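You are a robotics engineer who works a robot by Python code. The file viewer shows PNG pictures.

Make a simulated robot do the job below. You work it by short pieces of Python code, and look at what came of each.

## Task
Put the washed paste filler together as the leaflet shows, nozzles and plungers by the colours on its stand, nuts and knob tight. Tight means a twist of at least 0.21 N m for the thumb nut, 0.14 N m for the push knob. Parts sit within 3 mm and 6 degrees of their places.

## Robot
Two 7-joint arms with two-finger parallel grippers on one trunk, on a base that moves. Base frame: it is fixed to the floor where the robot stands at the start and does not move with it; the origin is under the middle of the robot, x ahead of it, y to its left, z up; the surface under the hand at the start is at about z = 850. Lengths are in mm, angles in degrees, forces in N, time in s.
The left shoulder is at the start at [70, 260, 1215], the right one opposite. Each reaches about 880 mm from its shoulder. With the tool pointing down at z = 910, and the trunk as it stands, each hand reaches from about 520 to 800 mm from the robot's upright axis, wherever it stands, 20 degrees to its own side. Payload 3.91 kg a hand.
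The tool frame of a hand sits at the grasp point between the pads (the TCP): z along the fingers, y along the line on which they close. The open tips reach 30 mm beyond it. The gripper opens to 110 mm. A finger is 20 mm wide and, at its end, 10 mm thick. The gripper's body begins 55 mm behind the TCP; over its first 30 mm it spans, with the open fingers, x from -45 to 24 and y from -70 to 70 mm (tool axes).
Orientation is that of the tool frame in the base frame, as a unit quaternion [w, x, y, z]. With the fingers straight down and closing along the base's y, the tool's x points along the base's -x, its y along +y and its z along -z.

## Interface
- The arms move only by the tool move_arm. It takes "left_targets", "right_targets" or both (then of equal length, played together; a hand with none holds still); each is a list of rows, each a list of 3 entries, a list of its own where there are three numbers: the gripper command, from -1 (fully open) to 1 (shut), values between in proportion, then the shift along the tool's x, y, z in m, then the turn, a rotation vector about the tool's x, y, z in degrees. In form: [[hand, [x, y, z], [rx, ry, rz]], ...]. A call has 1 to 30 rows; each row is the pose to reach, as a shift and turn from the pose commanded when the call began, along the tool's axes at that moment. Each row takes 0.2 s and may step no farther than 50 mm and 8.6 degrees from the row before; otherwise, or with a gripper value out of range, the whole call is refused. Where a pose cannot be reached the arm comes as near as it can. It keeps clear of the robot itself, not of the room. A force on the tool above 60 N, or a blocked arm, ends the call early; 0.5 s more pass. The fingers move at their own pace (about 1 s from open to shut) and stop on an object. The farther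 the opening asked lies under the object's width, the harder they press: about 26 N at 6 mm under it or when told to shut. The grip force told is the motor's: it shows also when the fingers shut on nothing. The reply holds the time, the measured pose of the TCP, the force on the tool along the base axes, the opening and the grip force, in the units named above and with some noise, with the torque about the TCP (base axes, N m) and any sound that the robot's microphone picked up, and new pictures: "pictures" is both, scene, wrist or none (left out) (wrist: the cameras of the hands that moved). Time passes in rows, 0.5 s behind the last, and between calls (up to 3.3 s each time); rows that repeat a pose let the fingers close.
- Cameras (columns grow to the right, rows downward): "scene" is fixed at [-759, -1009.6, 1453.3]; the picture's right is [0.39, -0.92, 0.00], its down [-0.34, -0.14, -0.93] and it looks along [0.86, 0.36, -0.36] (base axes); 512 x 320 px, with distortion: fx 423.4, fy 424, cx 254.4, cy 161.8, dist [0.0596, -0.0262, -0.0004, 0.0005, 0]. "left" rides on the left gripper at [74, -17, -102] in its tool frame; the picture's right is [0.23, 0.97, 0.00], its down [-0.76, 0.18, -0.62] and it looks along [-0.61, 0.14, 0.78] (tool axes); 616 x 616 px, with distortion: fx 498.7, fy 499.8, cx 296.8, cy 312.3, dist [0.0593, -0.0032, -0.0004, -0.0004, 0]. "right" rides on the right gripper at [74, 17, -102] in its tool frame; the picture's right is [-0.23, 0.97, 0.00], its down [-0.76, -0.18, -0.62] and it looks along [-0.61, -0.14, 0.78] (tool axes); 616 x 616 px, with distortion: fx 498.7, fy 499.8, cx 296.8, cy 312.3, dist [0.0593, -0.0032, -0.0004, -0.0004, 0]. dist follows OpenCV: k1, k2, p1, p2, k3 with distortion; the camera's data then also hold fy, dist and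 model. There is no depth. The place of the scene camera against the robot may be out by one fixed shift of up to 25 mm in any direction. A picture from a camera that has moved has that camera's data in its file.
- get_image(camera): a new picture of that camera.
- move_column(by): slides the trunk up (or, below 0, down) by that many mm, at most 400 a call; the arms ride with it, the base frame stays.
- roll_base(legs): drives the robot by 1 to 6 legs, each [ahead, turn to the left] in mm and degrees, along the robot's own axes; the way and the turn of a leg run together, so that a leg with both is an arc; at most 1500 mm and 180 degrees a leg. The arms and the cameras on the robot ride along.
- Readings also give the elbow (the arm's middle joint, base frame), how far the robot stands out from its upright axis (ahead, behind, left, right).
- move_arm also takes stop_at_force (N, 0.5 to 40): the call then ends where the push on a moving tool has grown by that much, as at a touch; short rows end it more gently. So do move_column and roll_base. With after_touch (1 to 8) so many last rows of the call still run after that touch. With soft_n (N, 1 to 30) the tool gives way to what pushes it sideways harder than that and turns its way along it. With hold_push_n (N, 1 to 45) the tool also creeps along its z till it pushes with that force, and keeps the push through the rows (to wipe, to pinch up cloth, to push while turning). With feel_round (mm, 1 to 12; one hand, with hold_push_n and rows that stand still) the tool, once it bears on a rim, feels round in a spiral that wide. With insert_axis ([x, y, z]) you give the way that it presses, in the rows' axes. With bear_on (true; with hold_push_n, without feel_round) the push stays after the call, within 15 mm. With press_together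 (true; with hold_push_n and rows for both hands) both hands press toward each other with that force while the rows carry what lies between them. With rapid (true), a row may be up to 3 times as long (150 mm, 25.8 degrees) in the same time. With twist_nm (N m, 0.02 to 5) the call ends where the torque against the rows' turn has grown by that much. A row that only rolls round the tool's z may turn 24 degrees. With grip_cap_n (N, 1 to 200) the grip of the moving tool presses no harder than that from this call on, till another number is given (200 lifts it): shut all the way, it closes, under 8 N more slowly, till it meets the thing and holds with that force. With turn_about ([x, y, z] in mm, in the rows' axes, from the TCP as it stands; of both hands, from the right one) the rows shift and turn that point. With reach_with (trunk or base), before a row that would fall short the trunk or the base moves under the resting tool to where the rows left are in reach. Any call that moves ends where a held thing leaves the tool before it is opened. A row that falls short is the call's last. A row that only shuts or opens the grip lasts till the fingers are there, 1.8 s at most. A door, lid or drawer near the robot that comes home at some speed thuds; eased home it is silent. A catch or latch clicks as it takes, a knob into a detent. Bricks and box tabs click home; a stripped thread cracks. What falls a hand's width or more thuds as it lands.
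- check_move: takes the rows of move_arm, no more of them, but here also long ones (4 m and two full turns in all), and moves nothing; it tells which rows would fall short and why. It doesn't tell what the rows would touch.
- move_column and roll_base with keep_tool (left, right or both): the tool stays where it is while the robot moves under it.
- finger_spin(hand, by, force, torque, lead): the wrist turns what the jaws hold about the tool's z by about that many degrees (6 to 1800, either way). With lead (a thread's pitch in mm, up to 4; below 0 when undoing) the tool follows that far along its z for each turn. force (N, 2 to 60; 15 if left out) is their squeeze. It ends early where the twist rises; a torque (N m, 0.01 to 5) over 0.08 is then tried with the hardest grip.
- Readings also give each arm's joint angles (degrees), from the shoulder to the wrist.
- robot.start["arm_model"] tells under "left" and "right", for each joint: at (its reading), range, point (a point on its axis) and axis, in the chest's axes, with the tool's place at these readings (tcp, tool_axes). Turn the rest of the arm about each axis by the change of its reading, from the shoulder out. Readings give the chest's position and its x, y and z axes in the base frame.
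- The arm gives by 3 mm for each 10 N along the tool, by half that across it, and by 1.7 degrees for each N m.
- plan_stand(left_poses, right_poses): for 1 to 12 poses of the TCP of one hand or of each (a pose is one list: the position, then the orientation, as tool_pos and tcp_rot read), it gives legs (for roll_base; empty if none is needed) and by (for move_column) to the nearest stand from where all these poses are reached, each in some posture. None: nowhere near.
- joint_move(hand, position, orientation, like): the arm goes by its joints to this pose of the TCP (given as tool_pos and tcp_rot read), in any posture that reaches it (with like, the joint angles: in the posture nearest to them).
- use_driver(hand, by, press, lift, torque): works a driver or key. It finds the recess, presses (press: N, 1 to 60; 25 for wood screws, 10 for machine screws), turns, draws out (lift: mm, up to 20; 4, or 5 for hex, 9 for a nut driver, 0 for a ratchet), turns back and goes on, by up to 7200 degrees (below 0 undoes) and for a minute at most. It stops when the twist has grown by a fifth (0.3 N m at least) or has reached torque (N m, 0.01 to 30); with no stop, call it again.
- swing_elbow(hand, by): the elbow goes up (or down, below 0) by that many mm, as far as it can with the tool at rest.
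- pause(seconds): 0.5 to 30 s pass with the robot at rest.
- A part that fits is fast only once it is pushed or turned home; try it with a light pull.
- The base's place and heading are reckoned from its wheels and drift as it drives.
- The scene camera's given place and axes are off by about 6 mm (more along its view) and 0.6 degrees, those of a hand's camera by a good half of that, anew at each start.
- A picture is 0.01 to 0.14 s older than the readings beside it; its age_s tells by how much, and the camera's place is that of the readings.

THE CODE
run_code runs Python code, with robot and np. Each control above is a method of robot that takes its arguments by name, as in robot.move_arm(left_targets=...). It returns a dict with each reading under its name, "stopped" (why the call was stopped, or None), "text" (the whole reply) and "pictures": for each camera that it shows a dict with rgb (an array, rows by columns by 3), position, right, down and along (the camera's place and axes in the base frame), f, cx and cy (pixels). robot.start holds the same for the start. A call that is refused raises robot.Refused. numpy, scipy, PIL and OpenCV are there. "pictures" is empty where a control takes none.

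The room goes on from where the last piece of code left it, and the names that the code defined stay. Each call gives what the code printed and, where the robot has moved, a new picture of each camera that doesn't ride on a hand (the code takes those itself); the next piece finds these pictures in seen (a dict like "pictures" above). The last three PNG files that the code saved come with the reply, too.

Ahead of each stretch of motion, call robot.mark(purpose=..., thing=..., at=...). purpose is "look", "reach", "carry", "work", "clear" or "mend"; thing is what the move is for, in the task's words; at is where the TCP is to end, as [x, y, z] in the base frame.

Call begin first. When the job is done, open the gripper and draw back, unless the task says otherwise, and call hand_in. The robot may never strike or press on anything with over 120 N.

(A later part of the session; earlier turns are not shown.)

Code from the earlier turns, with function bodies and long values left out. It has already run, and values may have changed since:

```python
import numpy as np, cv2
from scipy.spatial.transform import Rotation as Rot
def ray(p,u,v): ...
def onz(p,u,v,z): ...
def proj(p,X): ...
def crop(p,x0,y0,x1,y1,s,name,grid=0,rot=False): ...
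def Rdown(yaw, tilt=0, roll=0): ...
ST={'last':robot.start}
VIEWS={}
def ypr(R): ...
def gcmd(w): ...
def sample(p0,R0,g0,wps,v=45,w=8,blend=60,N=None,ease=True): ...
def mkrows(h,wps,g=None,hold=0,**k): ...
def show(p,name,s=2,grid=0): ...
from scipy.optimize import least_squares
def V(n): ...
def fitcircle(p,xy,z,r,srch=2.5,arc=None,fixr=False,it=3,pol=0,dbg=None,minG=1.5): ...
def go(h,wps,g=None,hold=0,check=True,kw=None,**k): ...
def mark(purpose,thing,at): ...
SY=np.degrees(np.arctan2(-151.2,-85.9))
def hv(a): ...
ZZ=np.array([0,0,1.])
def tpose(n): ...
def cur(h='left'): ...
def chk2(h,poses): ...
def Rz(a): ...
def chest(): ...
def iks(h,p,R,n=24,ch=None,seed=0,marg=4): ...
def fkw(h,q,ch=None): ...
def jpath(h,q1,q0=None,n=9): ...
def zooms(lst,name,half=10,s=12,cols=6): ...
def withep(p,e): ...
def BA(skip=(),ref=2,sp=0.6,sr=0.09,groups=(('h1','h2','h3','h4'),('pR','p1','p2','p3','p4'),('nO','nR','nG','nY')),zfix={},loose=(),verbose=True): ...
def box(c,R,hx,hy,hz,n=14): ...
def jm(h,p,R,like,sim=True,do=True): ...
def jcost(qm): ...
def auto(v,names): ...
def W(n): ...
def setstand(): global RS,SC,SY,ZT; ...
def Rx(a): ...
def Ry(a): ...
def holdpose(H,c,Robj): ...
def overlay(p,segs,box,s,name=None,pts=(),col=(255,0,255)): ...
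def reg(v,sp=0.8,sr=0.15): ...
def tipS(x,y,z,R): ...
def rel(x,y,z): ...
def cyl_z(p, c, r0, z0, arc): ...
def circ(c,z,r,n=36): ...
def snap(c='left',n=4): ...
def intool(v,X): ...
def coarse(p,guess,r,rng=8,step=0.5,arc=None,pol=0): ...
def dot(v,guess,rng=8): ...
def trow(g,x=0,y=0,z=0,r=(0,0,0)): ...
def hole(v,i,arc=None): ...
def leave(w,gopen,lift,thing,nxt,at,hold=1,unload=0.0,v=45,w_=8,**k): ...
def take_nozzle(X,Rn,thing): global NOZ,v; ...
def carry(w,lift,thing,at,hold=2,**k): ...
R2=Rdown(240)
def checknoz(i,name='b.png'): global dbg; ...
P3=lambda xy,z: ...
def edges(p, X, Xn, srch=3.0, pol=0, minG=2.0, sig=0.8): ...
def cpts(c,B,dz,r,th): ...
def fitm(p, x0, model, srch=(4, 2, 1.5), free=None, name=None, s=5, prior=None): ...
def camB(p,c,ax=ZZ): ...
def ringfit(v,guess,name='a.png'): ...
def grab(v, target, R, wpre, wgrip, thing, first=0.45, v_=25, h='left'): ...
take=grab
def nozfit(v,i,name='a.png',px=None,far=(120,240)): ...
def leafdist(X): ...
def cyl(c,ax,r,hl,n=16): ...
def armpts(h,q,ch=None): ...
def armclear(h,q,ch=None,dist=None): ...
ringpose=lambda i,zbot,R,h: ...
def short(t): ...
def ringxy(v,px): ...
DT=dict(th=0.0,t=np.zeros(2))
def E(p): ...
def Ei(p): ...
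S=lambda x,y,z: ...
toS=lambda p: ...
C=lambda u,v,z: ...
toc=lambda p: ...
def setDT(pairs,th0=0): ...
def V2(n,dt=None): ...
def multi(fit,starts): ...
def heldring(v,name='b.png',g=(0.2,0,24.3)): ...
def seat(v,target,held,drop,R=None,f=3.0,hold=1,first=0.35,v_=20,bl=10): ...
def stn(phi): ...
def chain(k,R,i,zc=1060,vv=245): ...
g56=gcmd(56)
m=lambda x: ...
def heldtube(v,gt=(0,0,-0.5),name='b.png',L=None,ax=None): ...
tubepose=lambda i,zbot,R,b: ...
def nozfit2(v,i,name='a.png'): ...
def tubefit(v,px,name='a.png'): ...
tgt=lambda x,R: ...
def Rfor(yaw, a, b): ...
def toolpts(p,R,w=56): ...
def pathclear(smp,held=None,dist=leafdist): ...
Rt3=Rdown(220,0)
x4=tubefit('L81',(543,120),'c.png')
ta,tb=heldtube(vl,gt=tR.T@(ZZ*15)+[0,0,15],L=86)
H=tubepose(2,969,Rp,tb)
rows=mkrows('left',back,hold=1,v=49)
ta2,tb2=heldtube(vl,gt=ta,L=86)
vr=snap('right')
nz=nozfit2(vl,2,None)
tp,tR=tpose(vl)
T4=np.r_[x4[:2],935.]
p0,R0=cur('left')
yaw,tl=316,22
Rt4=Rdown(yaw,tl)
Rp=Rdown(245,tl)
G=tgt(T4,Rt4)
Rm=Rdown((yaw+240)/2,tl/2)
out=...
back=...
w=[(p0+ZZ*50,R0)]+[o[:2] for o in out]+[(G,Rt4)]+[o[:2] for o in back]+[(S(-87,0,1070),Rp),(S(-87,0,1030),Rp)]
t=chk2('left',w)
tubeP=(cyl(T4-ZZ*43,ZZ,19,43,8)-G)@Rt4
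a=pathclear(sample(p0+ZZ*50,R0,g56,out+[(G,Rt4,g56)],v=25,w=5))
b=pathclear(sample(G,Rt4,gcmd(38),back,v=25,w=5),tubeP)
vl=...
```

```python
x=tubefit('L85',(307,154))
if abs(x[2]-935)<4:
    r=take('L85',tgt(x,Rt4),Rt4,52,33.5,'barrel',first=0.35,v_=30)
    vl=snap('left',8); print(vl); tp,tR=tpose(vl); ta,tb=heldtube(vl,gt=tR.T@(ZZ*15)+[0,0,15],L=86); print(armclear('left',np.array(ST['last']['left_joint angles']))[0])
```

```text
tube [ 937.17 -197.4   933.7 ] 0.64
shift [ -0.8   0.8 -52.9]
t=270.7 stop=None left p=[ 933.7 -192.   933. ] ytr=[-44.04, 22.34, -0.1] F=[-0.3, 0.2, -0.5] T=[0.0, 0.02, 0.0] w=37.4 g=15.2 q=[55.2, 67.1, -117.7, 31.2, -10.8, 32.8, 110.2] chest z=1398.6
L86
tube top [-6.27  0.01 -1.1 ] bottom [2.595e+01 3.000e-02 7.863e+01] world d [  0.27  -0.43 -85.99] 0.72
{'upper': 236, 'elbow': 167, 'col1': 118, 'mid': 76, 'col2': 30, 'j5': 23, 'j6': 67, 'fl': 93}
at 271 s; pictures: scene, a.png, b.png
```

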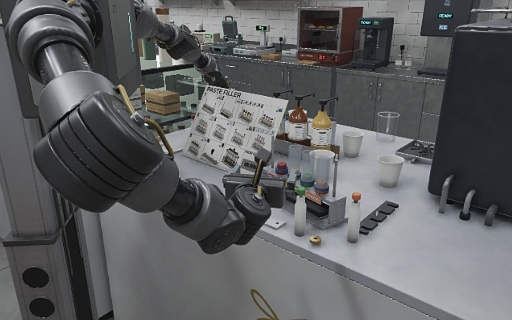

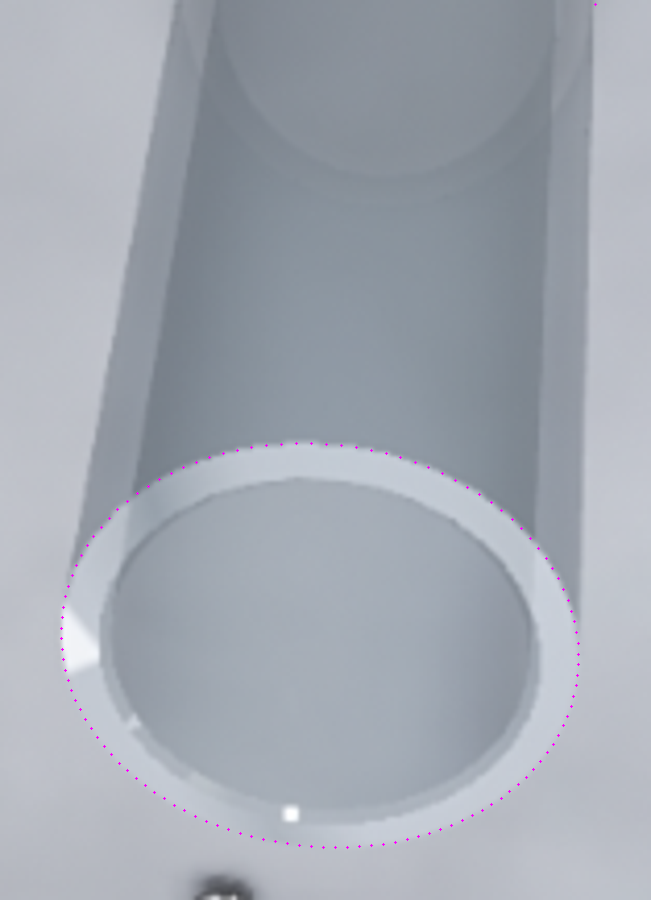

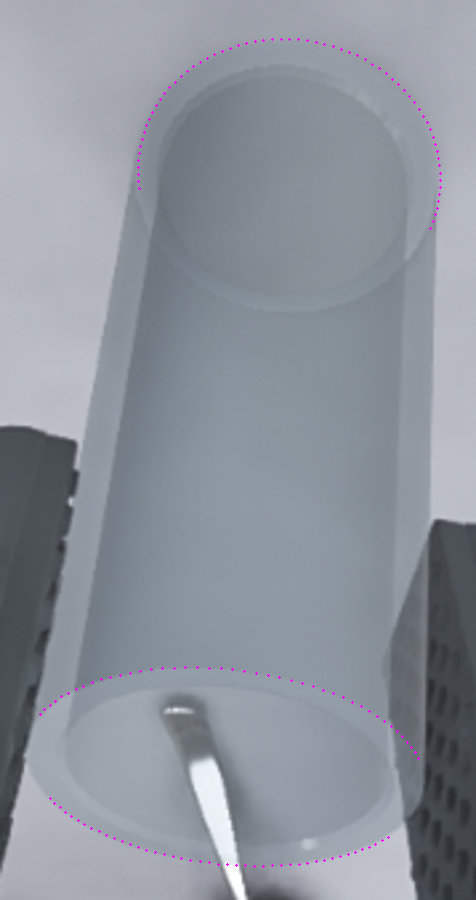

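```python
Rp=Rfor(245,ta,tb); print(ypr(Rp)); H=tubepose(1,969,Rp,tb); p0,R0=cur('left')
back=[(P3(p0,1040),R0,None,45),(C(185,440,1112),Rt4,None,45),(C(160,270,1112),Rdown(275,22),None,55),(C(-60,245,1075),Rp),(C(-200,215,1070),Rp),(S(-105,-85,1072),Rp,None,40),(H+ZZ*20,Rp,None,12),(H,Rp)]
rows=mkrows('left',back,hold=0,v=49,w=8.4); print(len(rows))
mark('carry','barrel',tubepose(1,946.4,Rp,tb)); r=go('left',back,hold=min(2,30-len(rows)),v=49,w=8.4)
vl=snap('left',8); vr=snap('right'); print(vl,vr); crop(VIEWS[vr],220,0,420,220,4.2,'c.png')
nz=nozfit2(vl,1); ta2,tb2=heldtube(vl,gt=ta,L=86); tp,tR=tpose(vl); print(nz-(tp+tR@tb),nz-(tp+tR@tb2))
```

```text
[-1.150e+02  2.201e+01 -1.000e-02]
26
t=276.6 stop=None left p=[ 440.2 -603.7 1050.5] ytr=[-114.96, 21.88, -0.28] F=[0.0, -0.5, -0.4] T=[-0.02, 0.0, 0.01] w=37.4 g=15.2 q=[90.3, 39.2, -114.1, 106.4, -45.3, -10.5, 99.6] chest z=1403.0
L87 R87
nozzle [ 436.84 -604.41  962.81] S [-87.1   -2.   962.81] 0.69
tube top [-7.08  0.19  0.18] bottom [25.51 -0.26 79.76] world d [ -0.5    0.89 -85.99] 0.75
[-0.58521718  3.81390277 -5.18212315] [ 0.02532123  4.43931185 -4.29643734]
at 277 s; pictures: scene, c.png, a.png, b.png
```

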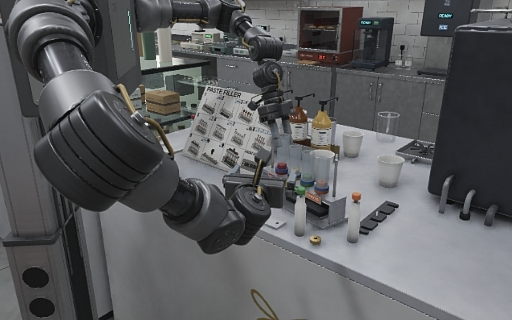

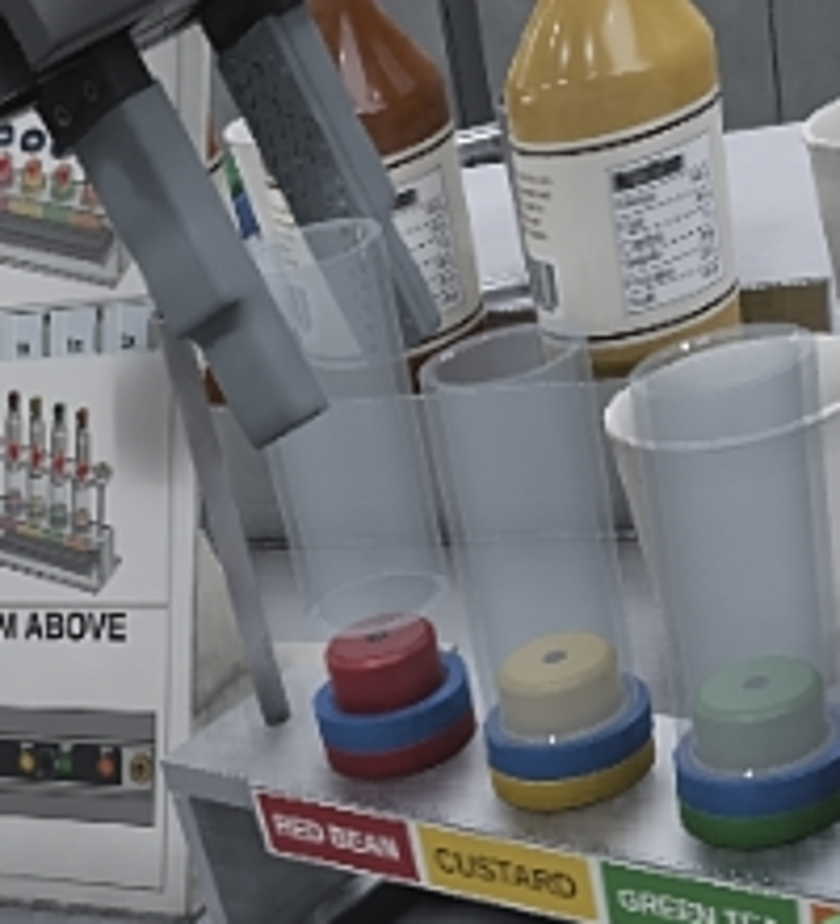

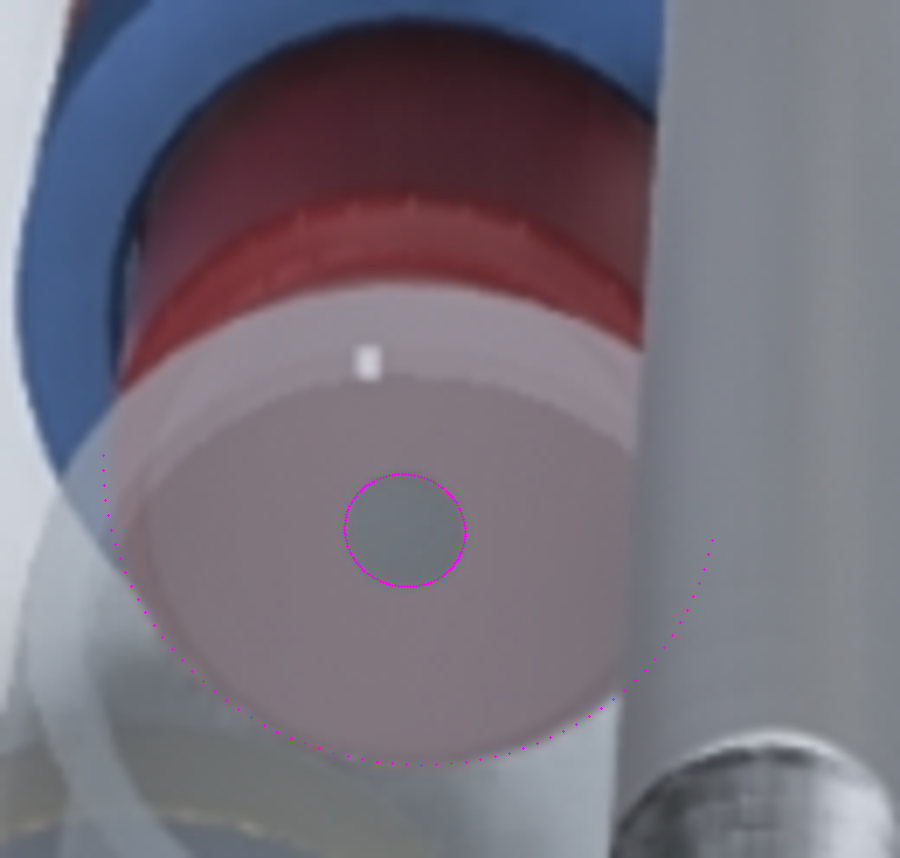

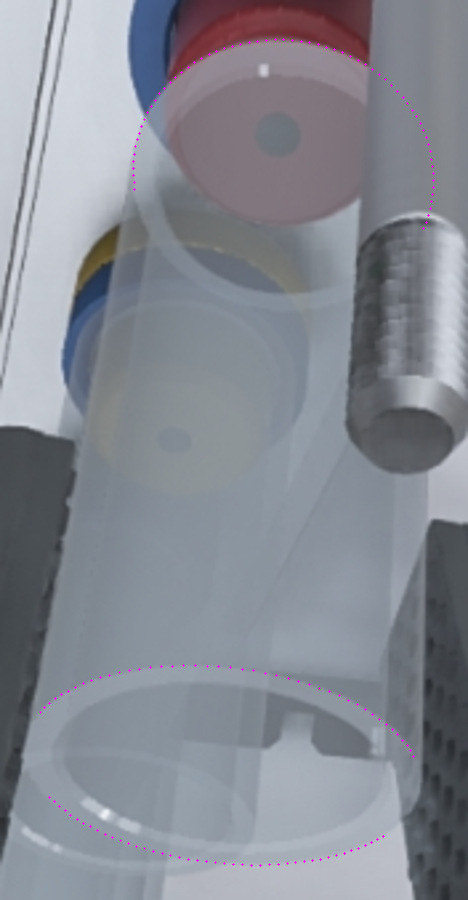

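```python
p=V('L87'); g=nz.copy(); B=camB(p,g); o=np.array(p['position']); d=g-o; d/=-d[2]; ex=RS[:,0]
m=lambda x:[(x[:3],B,0,2.93,(0,357),0),(x[:3],B,-2.5,15,(-70,30),0),(x[:3],B,-2.5,15,(150,265),0)]
for k in (0,2,4,6):
    x,inl=fitm(p,g+d*k,m,srch=(1.5,1.2)); print(k,toS(x).round(2),inl)
for z in (958,960,962):
    a=onz(p,*proj(p,g)[0],z); y=dot('L87',a+ex*58,3); print(z,toS(a).round(2),toS(y['c']).round(2),np.linalg.norm(y['c']-a).round(2),y['inl'])
x,inl=fitm(p,g+d*3,m,srch=(1.5,1.2),name='a.png',s=7); print(x,inl)
tp,tR=tpose('L87'); bot=tp+tR@tb; print('tube bottom',toS(bot).round(2))
pr=V('R87'); dr=dot('R87',S(-87,0,960),8); off=dr['c']-x; print('off',off.round(2))
overlay(pr,[circ(bot+off,bot[2]+off[2],19.1,60)],(270,110,350,190),11,'b.png')
```

```text
0 [-86.9   -1.97 962.55] 0.78
2 [-86.89  -1.97 962.54] 0.78
4 [-86.96  -1.98 962.63] 0.77
6 [-85.83  -1.74 961.08] 0.63
958 [-83.79  -1.33 958.  ] [-2.47e+01 -6.90e-01  9.58e+02] 59.09 1.0
960 [-85.16  -1.61 960.  ] [-26.83  -0.98 960.  ] 58.33 1.0
962 [-86.54  -1.89 962.  ] [-28.95  -1.27 962.  ] 57.59 1.0
[ 436.77344514 -604.59512377  962.55891546] 0.78
tube bottom [-8.4070e+01  3.8000e-01  9.6799e+02]
off [ 3.79 -0.58 -2.56]
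at 277 s; pictures: a.png, b.png
```

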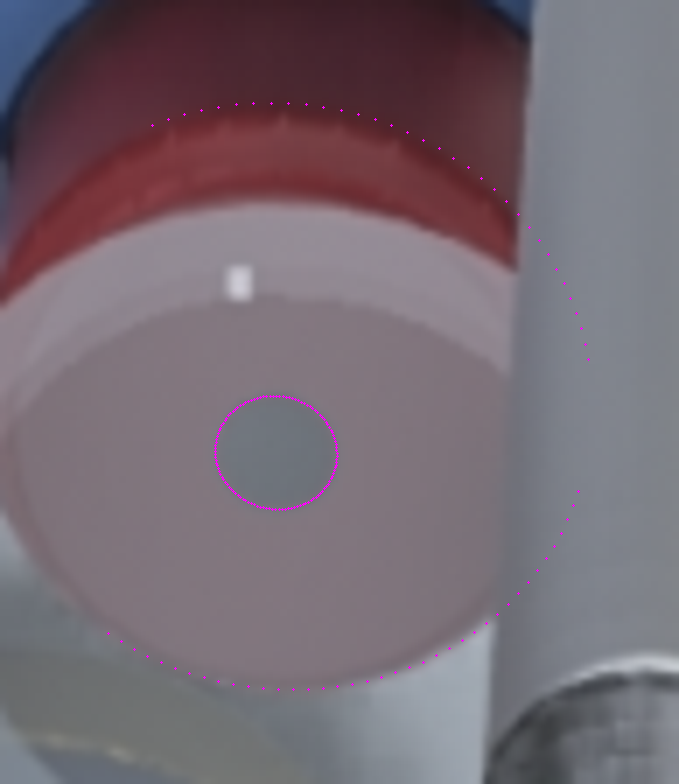

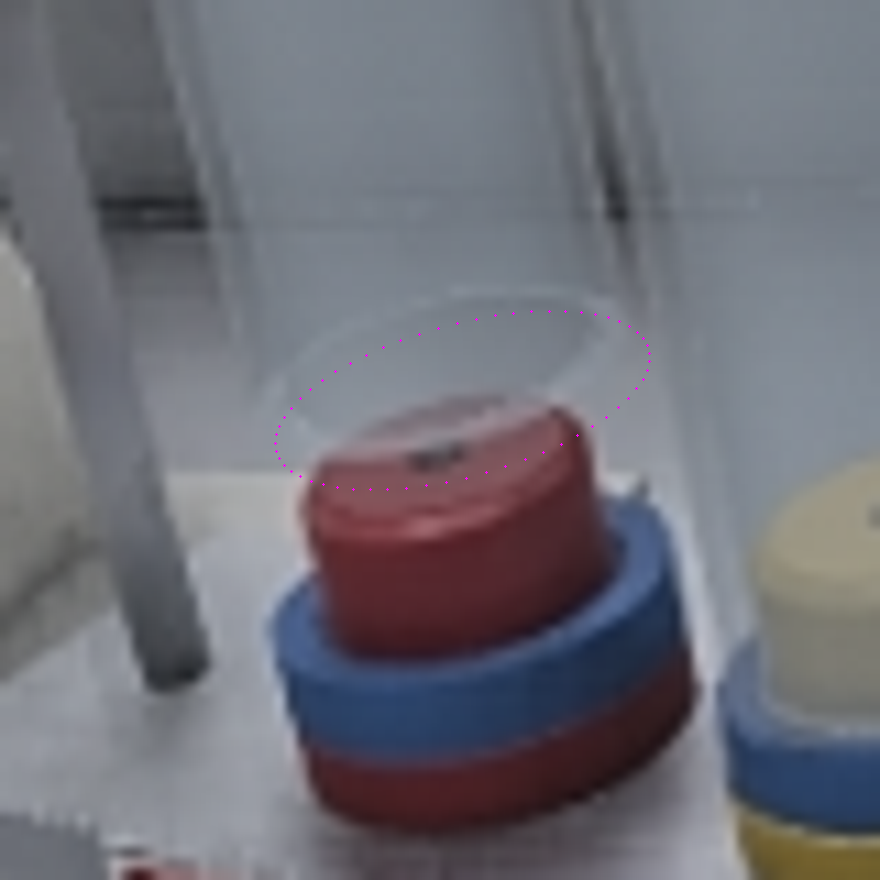

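```python
nz=onz(p,*proj(p,g)[0],960.5)
r=seat('L87',nz,tb,14.1+2.2,f=3.0,first=0.05)
vl=snap('left',6); vr=snap('right'); print(vl,vr); crop(VIEWS[vl],180,0,420,350,2.8,'a.png'); crop(VIEWS[vr],240,20,540,240,3.4,'b.png')
```

```text
shift [-1.1  2.3 -7.5]
t=278.5 stop=stopped in row 4 (left hand): the force on the tool changed by as much as was asked; the commanded pose now lies on the row's line, as far along as the tool got left p=[ 439.2 -602.1 1027.8] ytr=[-114.96, 21.79, -0.17] F=[1.1, -0.4, 1.2] T=[0.01, -0.01, -0.02] w=37.4 g=15.4 q=[87.4, 38.8, -114.3, 104.8, -43.5, -12.0, 97.7] chest z=1401.2
   >> ["stopped in row 4 (left hand): the force on the tool changed by as much as was asked; the commanded pose now lies on the row's line, as far along as the tool got"]
L88 R88
at 278 s; pictures: scene, a.png, b.png
```

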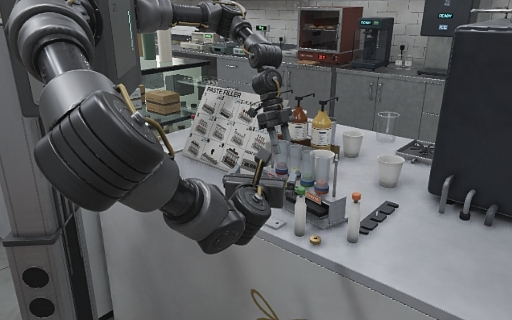

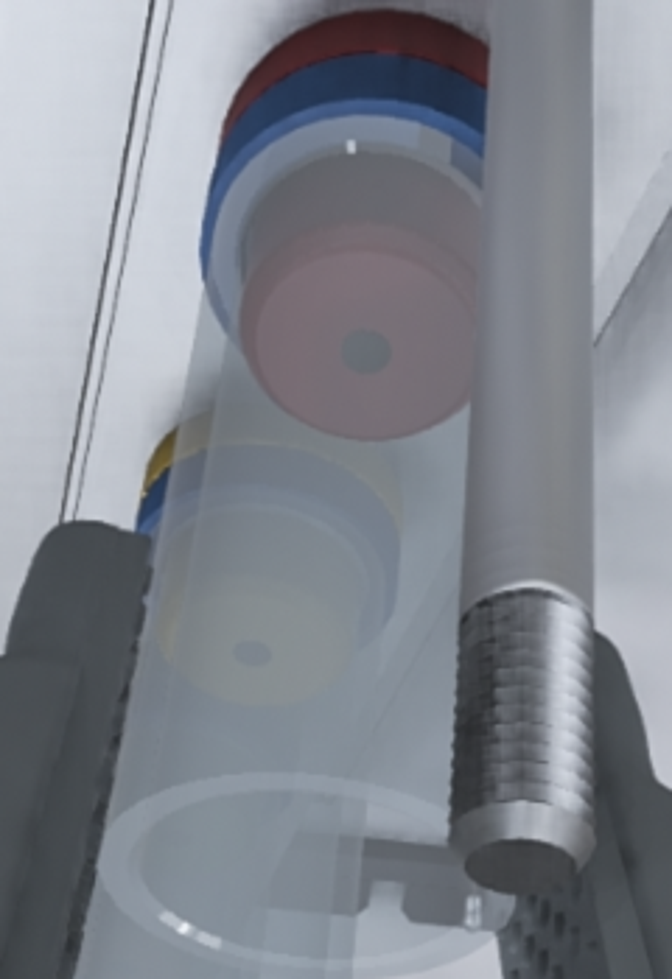

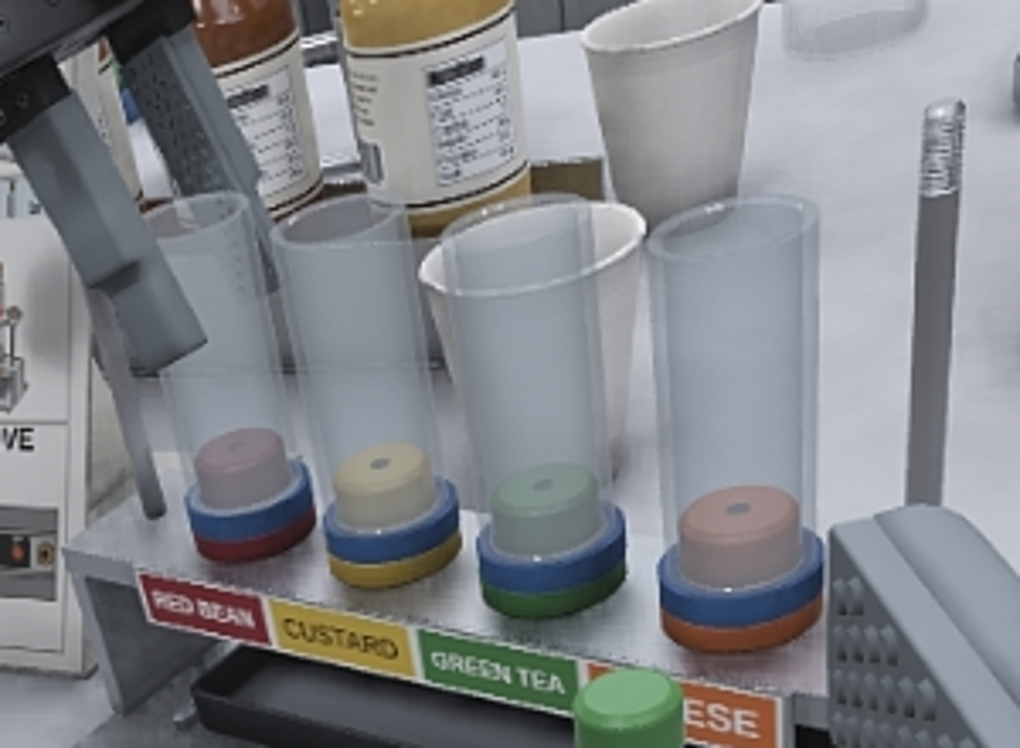

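```python
p=V('L73'); dbg=[]
a=fitcircle(p,coarse(p,onz(p,31,91.5,858.5),4.8,3),858.5,4.8,srch=1.0)['c']; b=fitcircle(p,coarse(p,onz(p,63,186,858.5),16.4,4),858.5,16.4,srch=1.5)
print(a,b['c'],b['r'],np.linalg.norm(a-b['c'])); b=b['c']
pr=V('R88'); c=onz(pr,534/1.5,506/1.5,858.5); c=dict(c=c)['c']; 
pr=V('R73'); c=onz(pr,356,337.5,858.5); print('right end by right camera',c,np.linalg.norm(c-a))
e=(b-a)/np.linalg.norm(b-a); print(np.degrees(np.arctan2(e[1],e[0])),np.degrees(np.arctan2((c-a)[1],(c-a)[0])))
e=hv(252.5); PC=a+np.r_[e[:2],0]*135; print(PC)
Rpl=Rdown(252.5); g66=gcmd(66); p0,R0=cur('left')
w=[(S(-80,-95,1075),Rdown(248,12),g66,40),(P3(PC,1000),Rpl,g66,40),(P3(PC,950),Rpl,g66)]
t=chk2('left',[(p0+ZZ*52,R0)]+[o[:2] for o in w]+[(P3(PC,882),Rpl),(P3(PC,1100),Rpl),(S(0,0,1100),R2),(S(0,0,1060),R2)]); print(t)
if 'every row' in t:
    r=leave(w,gcmd(52),54,'barrel','clamp plate',P3(PC,882),hold=2)
    vl=snap('left',6); vr=snap('right'); print(vl,vr); show(VIEWS[vl],'a.png',1.5,grid=50); show(VIEWS[vr],'b.png',1.5,grid=50)
```

```text
[ 324.11489902 -405.78390487  858.5       ] [ 310.47948361 -451.95048852  858.5       ] 16.496060080874965 48.138113792832506
right end by right camera [ 249.62668308 -664.09079638  858.5       ] 268.8325585188708
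-106.45463673198462 -106.08602711419249
[ 283.51961608 -534.53569322  858.5       ]
every row is in reach
t=281.3 stop=None left p=[ 281.1 -534.7  947.6] ytr=[-107.48, 0.04, 0.06] F=[-0.4, -0.7, -0.6] T=[0.01, 0.0, 0.0] w=66.1 g=0.0 q=[80.4, 10.0, -120.0, 106.0, -61.7, -17.4, 138.5] chest z=1404.6
L89 R89
at 281 s; pictures: scene, a.png, b.png
```

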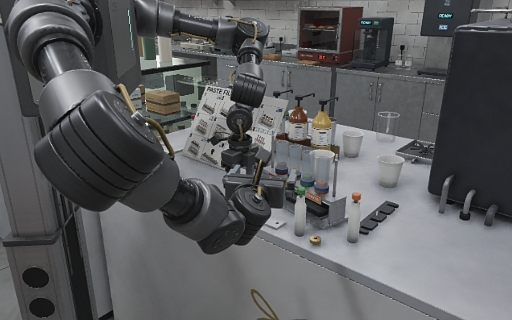

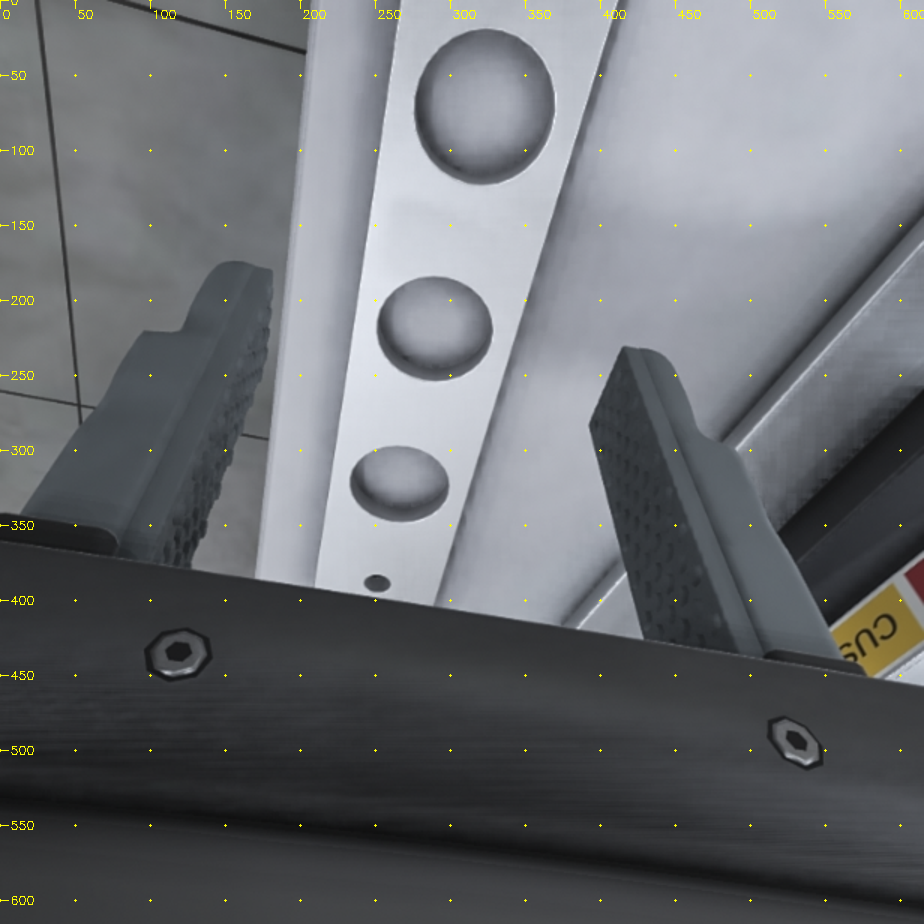

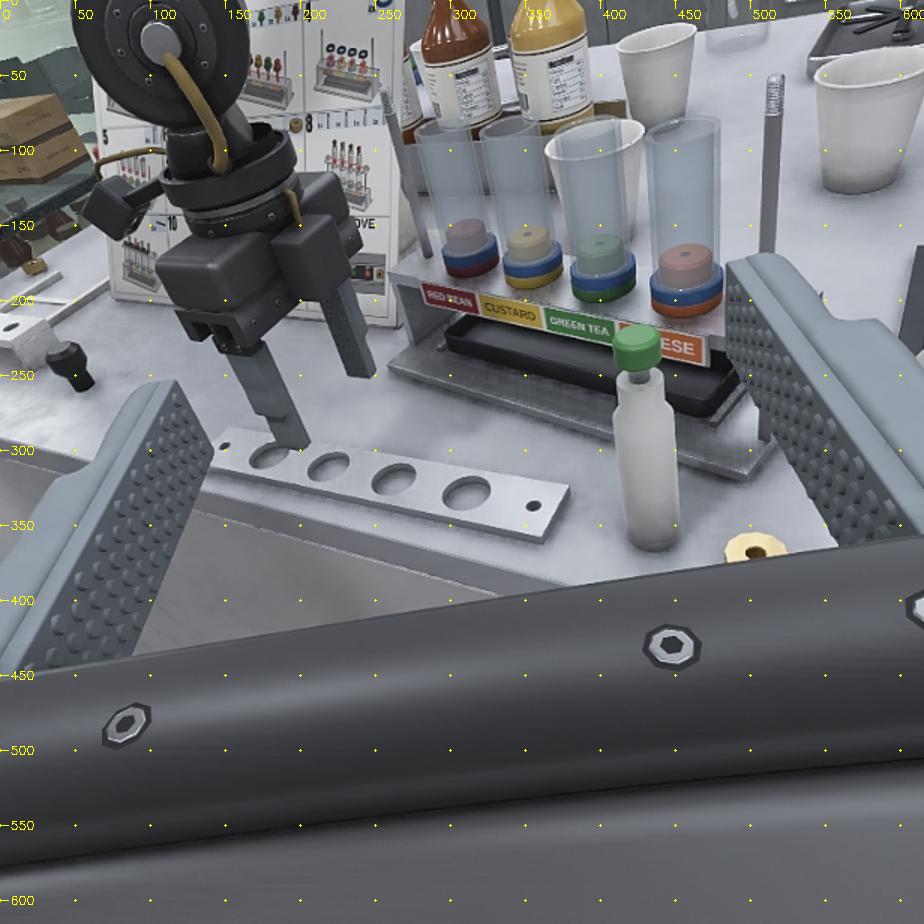

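```python
def fitg(p,x0,model,srch=(4,2,1.5),free=None,name=None,s=5,prior=None,minG=2.0,bx=None):
    x=np.array(x0,float); free=list(range(len(x))) if free is None else free
    for sr in srch:
        E_=[edges(p,X,Xn,sr,pol,minG) for X,Xn,pol in model(x)]
        def f(y):
            z=x.copy(); z[free]=y
            o=[((proj(p,m_[0])-e[0])*e[1]).sum(1)[e[2]] for m_,e in zip(model(z),E_)]
            if prior is not None: o.append(prior(z))
            return np.concatenate(o)
        so=least_squares(f,x[free],loss='cauchy',f_scale=0.35); x[free]=so.x
    inl=(np.abs(so.fun)<0.6).sum()/sum(len(e[2]) for e in E_)
    if name:
        segs=[m_[0] for m_ in model(x)]; uv=proj(p,np.vstack(segs)); lo=np.maximum(uv.min(0)-14,0).astype(int); hi=np.minimum(uv.max(0)+14,616).astype(int)
        if bx: lo,hi=np.array(bx[:2]),np.array(bx[2:])
        overlay(p,segs,(lo[0],lo[1],hi[0],hi[1]),min(s,1000/max(hi-lo)),name)
    return x,round(float(inl),2)
def arcm(c,B,r,a=(0,357),pol=0,step=3):
    th=np.radians(np.arange(a[0],a[1]+0.1,step)); return (cpts(c,B,0,r,th),cpts(c,B,0,r+0.3,th),pol)
def linm(a,b,n,pol=0,N=30):
    X=np.array(a)+np.outer(np.linspace(0,1,N),np.array(b)-np.array(a)); return (X,X+0.3*np.array(n),pol)
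def platem(x,holes=(-29,29,87),end=True,span=(-45,140)):
    B=Rz(x[3]); c=x[:3]; ex,ey=B[:,0],B[:,1]
    m=[arcm(c+ex*h,B,x[5],pol=1) for h in holes]
    if end: m.append(arcm(c+ex*135,B,x[6],pol=1,step=8))
    m+=[linm(c+ex*span[0]+ey*s*x[4]/2,c+ex*span[1]+ey*s*x[4]/2,ey*s,-1,50) for s in (-1,1)]
    return m
p=V('L89'); h2=onz(p,323,71,858); h4=onz(p,266,322,858); e=(h4-h2)/np.linalg.norm(h4-h2); print(np.linalg.norm(h4-h2))
x,inl=fitg(p,np.r_[h2+e*29,np.degrees(np.arctan2(e[1],e[0])),46,16.4,4.8],platem,srch=(5,2.5,1.5),name='a.png'); print(x.round(2),inl); xp=x.copy()
```

```text
115.9732652219193
[ 284.42 -534.15  857.51 -106.47   45.31   16.39    4.82] 1.0
at 281 s; pictures: a.png
```

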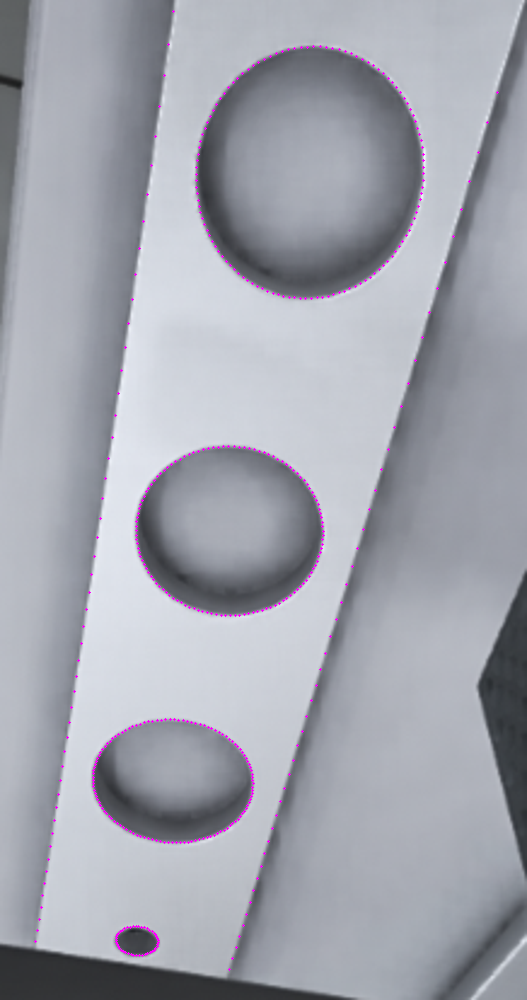

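```python
Rpl=Rdown(xp[3]+360)
r=take('L89',xp[:3]+ZZ*24.2,Rpl,58,39,'clamp plate',first=0.4,v_=30)
vl=snap('left',6); vr=snap('right'); print(vl,vr); show(VIEWS[vl],'b.png',1.5,grid=50)
def heldplate(v,name='a.png',g=(0,0,24.2)):
    p=V(v); tp,tR=tpose(v); c=tp+tR@np.array(g); y=ypr(tR)[0]
    def m(x):
        B=Rz(x[3])@Rot.from_euler('y',x[4],degrees=True).as_matrix(); c=x[:3]; ex,ey=B[:,0],B[:,1]
        return [arcm(c+ex*h,B,16.39) for h in (-29,29)]+[linm(c+ex*a+ey*s*22.66,c+ex*b+ey*s*22.66,ey*s,0,25) for s in (-1,1) for a,b in ((-52,-16),(22,66))]
    x,inl=multi(lambda s:fitg(p,s,m,srch=(4,2,1.5)),[np.r_[c+tR[:,0]*d,y,0] for d in (-2,0,2)])
    x,inl=fitg(p,x,m,srch=(1.5,),name=name); B=Rz(x[3])@Rot.from_euler('y',x[4],degrees=True).as_matrix()
    print('plate',x.round(2),inl,'in tool',intool(v,x[:3]).round(2),(tR.T@B[:,0]).round(4)); return intool(v,x[:3]),tR.T@B
HP=heldplate(vl)
```

```text
shift [  3.5   0.5 -66.1]
t=283.4 stop=None left p=[ 288.4 -532.2  884.8] ytr=[-106.58, -0.13, 0.09] F=[0.0, 1.0, 1.3] T=[0.01, 0.04, 0.06] w=45.3 g=26.7 q=[72.9, 9.9, -122.2, 96.3, -56.7, -20.3, 130.5] chest z=1404.8
L90 R90
plate [ 2.8779e+02 -5.3316e+02  8.5885e+02 -1.0648e+02  1.9000e-01] 0.98 in tool [-1.31 -0.13 26.11] [-1.      0.0019  0.0012]
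at 283 s; pictures: scene, b.png, a.png
```

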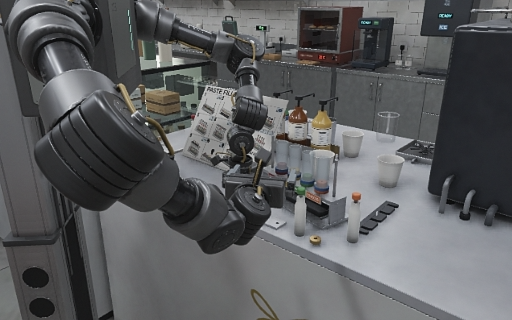

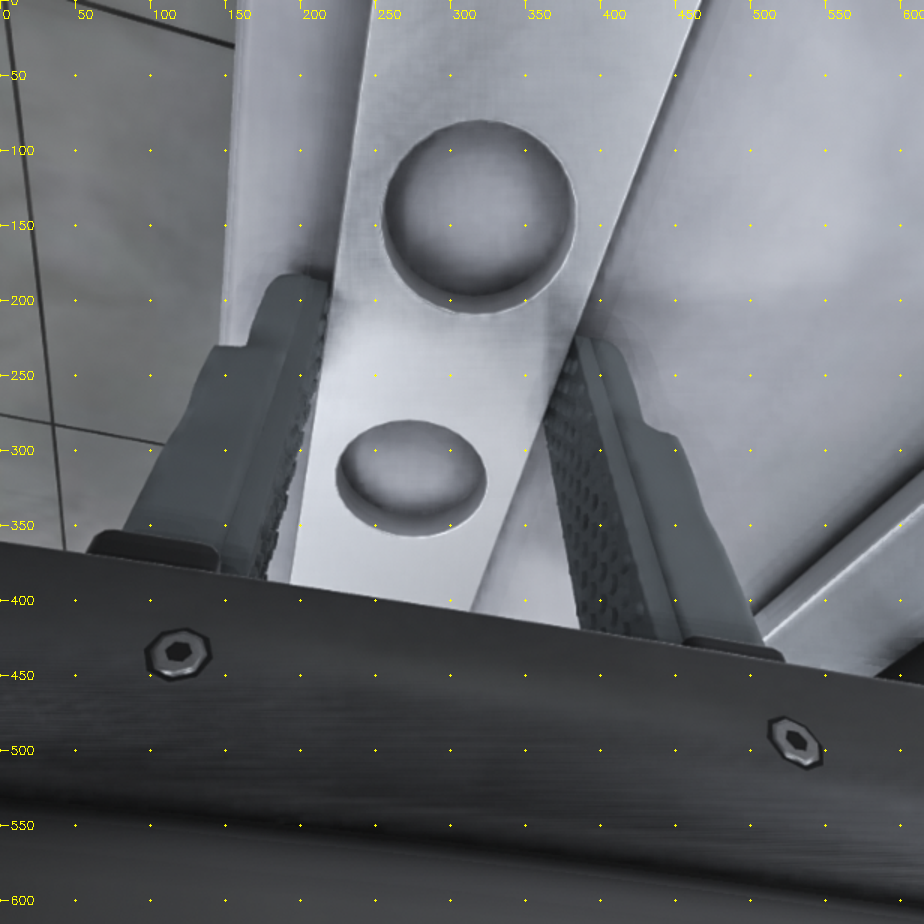

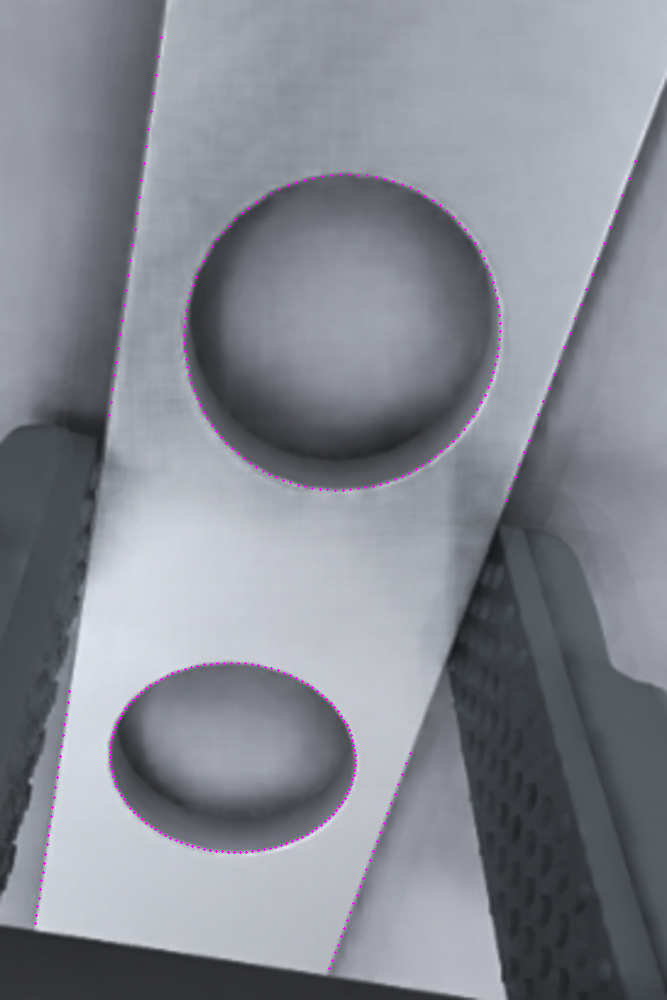

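```python
hp,HB=HP; SYc=SY+DT['th']
Rq=Rz(SYc)@HB.T; print(ypr(Rq)); Hq=S(0,0,1063+8)-Rq@hp; p0,R0=cur('left')
r=carry([(P3(p0,1112),R0,None,50),(P3(Hq,1114),Rq,None,10),(Hq,Rq)],40,'clamp plate',S(0,0,1040)-Rq@hp,v=40)
vl=snap('left',8); vr=snap('right',8); print(vl,vr); show(VIEWS[vl],'b.png',1.6,grid=50); crop(VIEWS[vr],220,0,560,200,3,'c.png')
HP2=heldplate(vl,g=hp)
```

```text
[-1.1954e+02  7.0000e-02  9.0000e-02]
t=286.4 stop=None left p=[ 395.3 -680.6 1095.5] ytr=[-119.31, 0.02, 0.01] F=[-0.1, -0.4, -2.4] T=[0.0, 0.01, -0.01] w=45.3 g=25.7 q=[98.4, 11.1, -116.5, 80.3, -66.7, 12.1, 102.5] chest z=1403.4
L91 R91
plate [ 3.94560e+02 -6.81410e+02  1.06992e+03 -1.19100e+02  1.70000e-01] 0.77 in tool [-1.14 -0.26 25.8 ] [-1.      0.0037  0.0033]
at 286 s; pictures: scene, b.png, c.png, a.png
```

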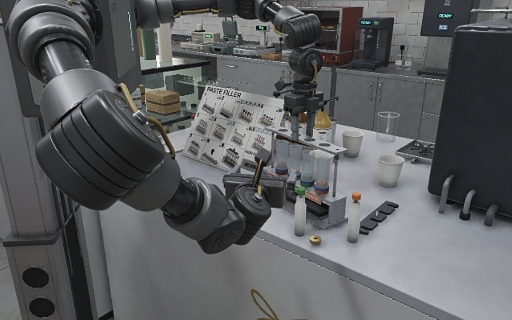

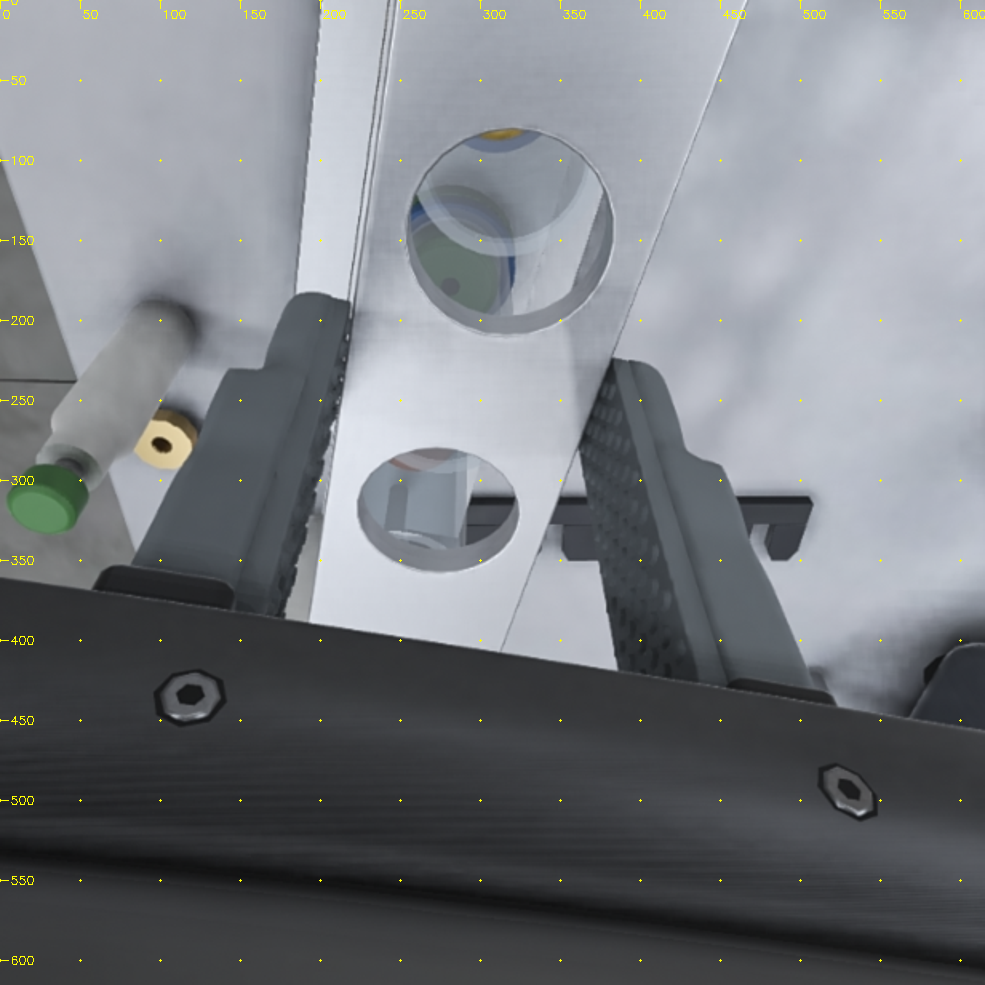

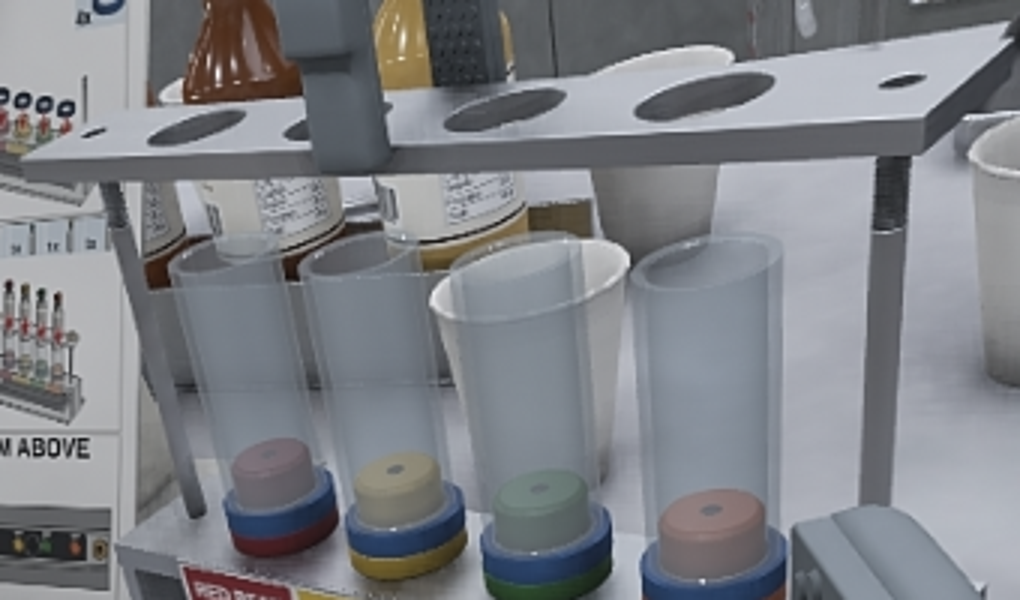

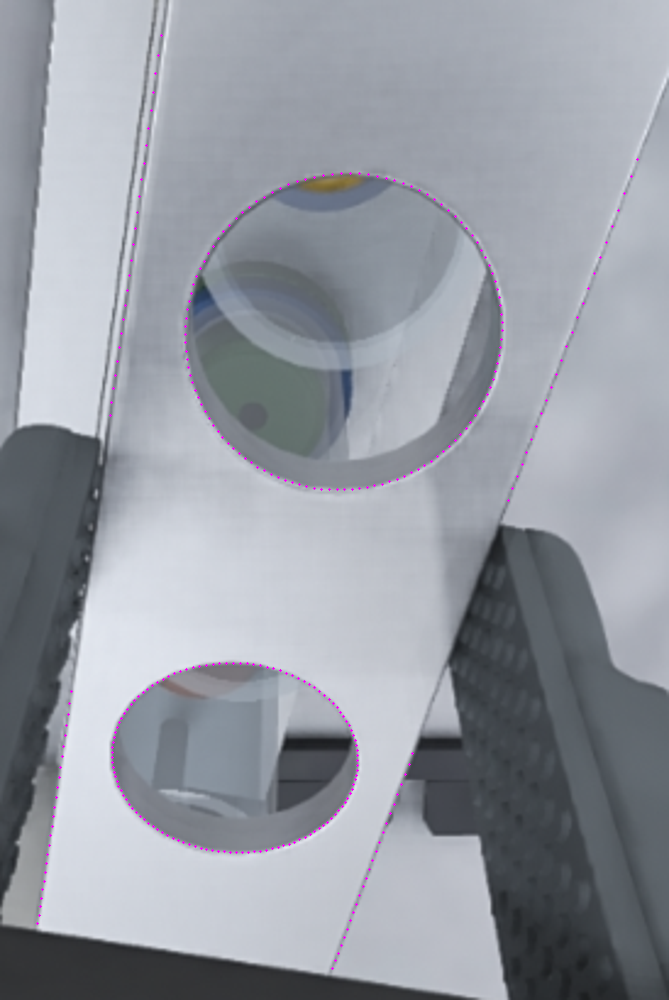

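```python
pr=V('R91'); pl=V('L91')
def postm(p,c,z0,z1,r=4.0,lean=(0,0)):
    B=camB(p,np.r_[c[:2],z0]); a=np.r_[c[:2],z0]; b=np.r_[c[:2],z1]+B[:,1]*lean[0]
    return [linm(a+B[:,1]*s*r,b+B[:,1]*s*r,B[:,1]*s,0,40) for s in (-1,1)]
res={}
for nm,sx,px,pz in (('L',-135,(220+94/3,133/3),(935,1050)),('R',135,(220+903/3,81/3),(962,1050))):
    c0_=S(sx,0,1000); B=camB(pr,c0_); t=B[:,1]
    m=lambda x:postm(pr,c0_+t*x[0],pz[0],pz[1],x[2],(x[1],0))
    x,inl=multi(lambda s:fitg(pr,s,m,srch=(2,1.5)),[[d,0,4] for d in np.arange(-6,6.1,1.5)])
    x,inl=fitg(pr,x,m,srch=(1.2,),name='a.png' if nm=='L' else None)
    top=c0_+t*(x[0]+x[1]*(1070-pz[0])/(pz[1]-pz[0])); top[2]=1070
    # hole: dark blob centroid
    u0,v0=int(round(px[0])),int(round(px[1])); a=pr['rgb'][v0-5:v0+6,u0-11:u0+12].astype(float).mean(2); wgt=np.clip(np.percentile(a,60)-a-25,0,None)
    yy,xx=np.mgrid[v0-5:v0+6,u0-11:u0+12]; 
    from scipy.ndimage import label
    lab,n=label(wgt>0); k=lab[5,11]; wgt=wgt*(lab==k); uc,vc=(xx*wgt).sum()/wgt.sum(),(yy*wgt).sum()/wgt.sum()
    o,d=ray(pr,uc,vc); k=((top-o)@B[:,0])/(d@B[:,0]); X=o+d*k
    print(nm,x.round(2),inl,'hole px',round(uc,2),round(vc,2),'hole-post lateral',((X-top)@t).round(2),'z',X[2].round(1),'t in S',(RS.T@t).round(2)); res[nm]=((X-top)@t,RS.T@t)
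tp,tR=tpose('L91'); pc=tp+tR@HP2[0]; PB=tR@HP2[1]
inP=lambda X:(PB.T@(np.array(X)-pc)).round(2)
for z in (958.5,960):
    d=dot('L91',onz(pl,281,178,z),2); print('green dot in plate frame',z,inP(d['c']),d['inl'],d['r'])
crop(pl,225,275,325,360,9,'b.png',grid=10)
e=S(0,-55,862); m=lambda x:[linm(pc+PB[:,0]*-30+PB[:,1]*(x[0]-30*x[1])+ZZ*(862-pc[2]),pc+PB[:,0]*55+PB[:,1]*(x[0]+55*x[1])+ZZ*(862-pc[2]),-PB[:,1],0,50)]
print(inP(onz(pl,199,10,862)),inP(onz(pl,185,175,862)))
```

```text
L [ 8.15 -0.36  4.17] 0.82 hole px 250.82 43.93 hole-post lateral -8.24 z 1069.3 t in S [0.66 0.76 0.  ]
R [ 0.08 -0.07  3.92] 0.94 hole px 520.27 26.76 hole-post lateral 1.0 z 1070.1 t in S [0.92 0.4  0.  ]
green dot in plate frame 958.5 [  29.69   -0.35 -111.33] 0.9333333333333333 2.9805611822762206
green dot in plate frame 960 [  29.03   -0.45 -109.83] 0.9333333333333333 2.9614872385654842
[ -15.02  -59.75 -207.96] [  84.67  -60.   -207.67]
at 286 s; pictures: a.png, b.png
```

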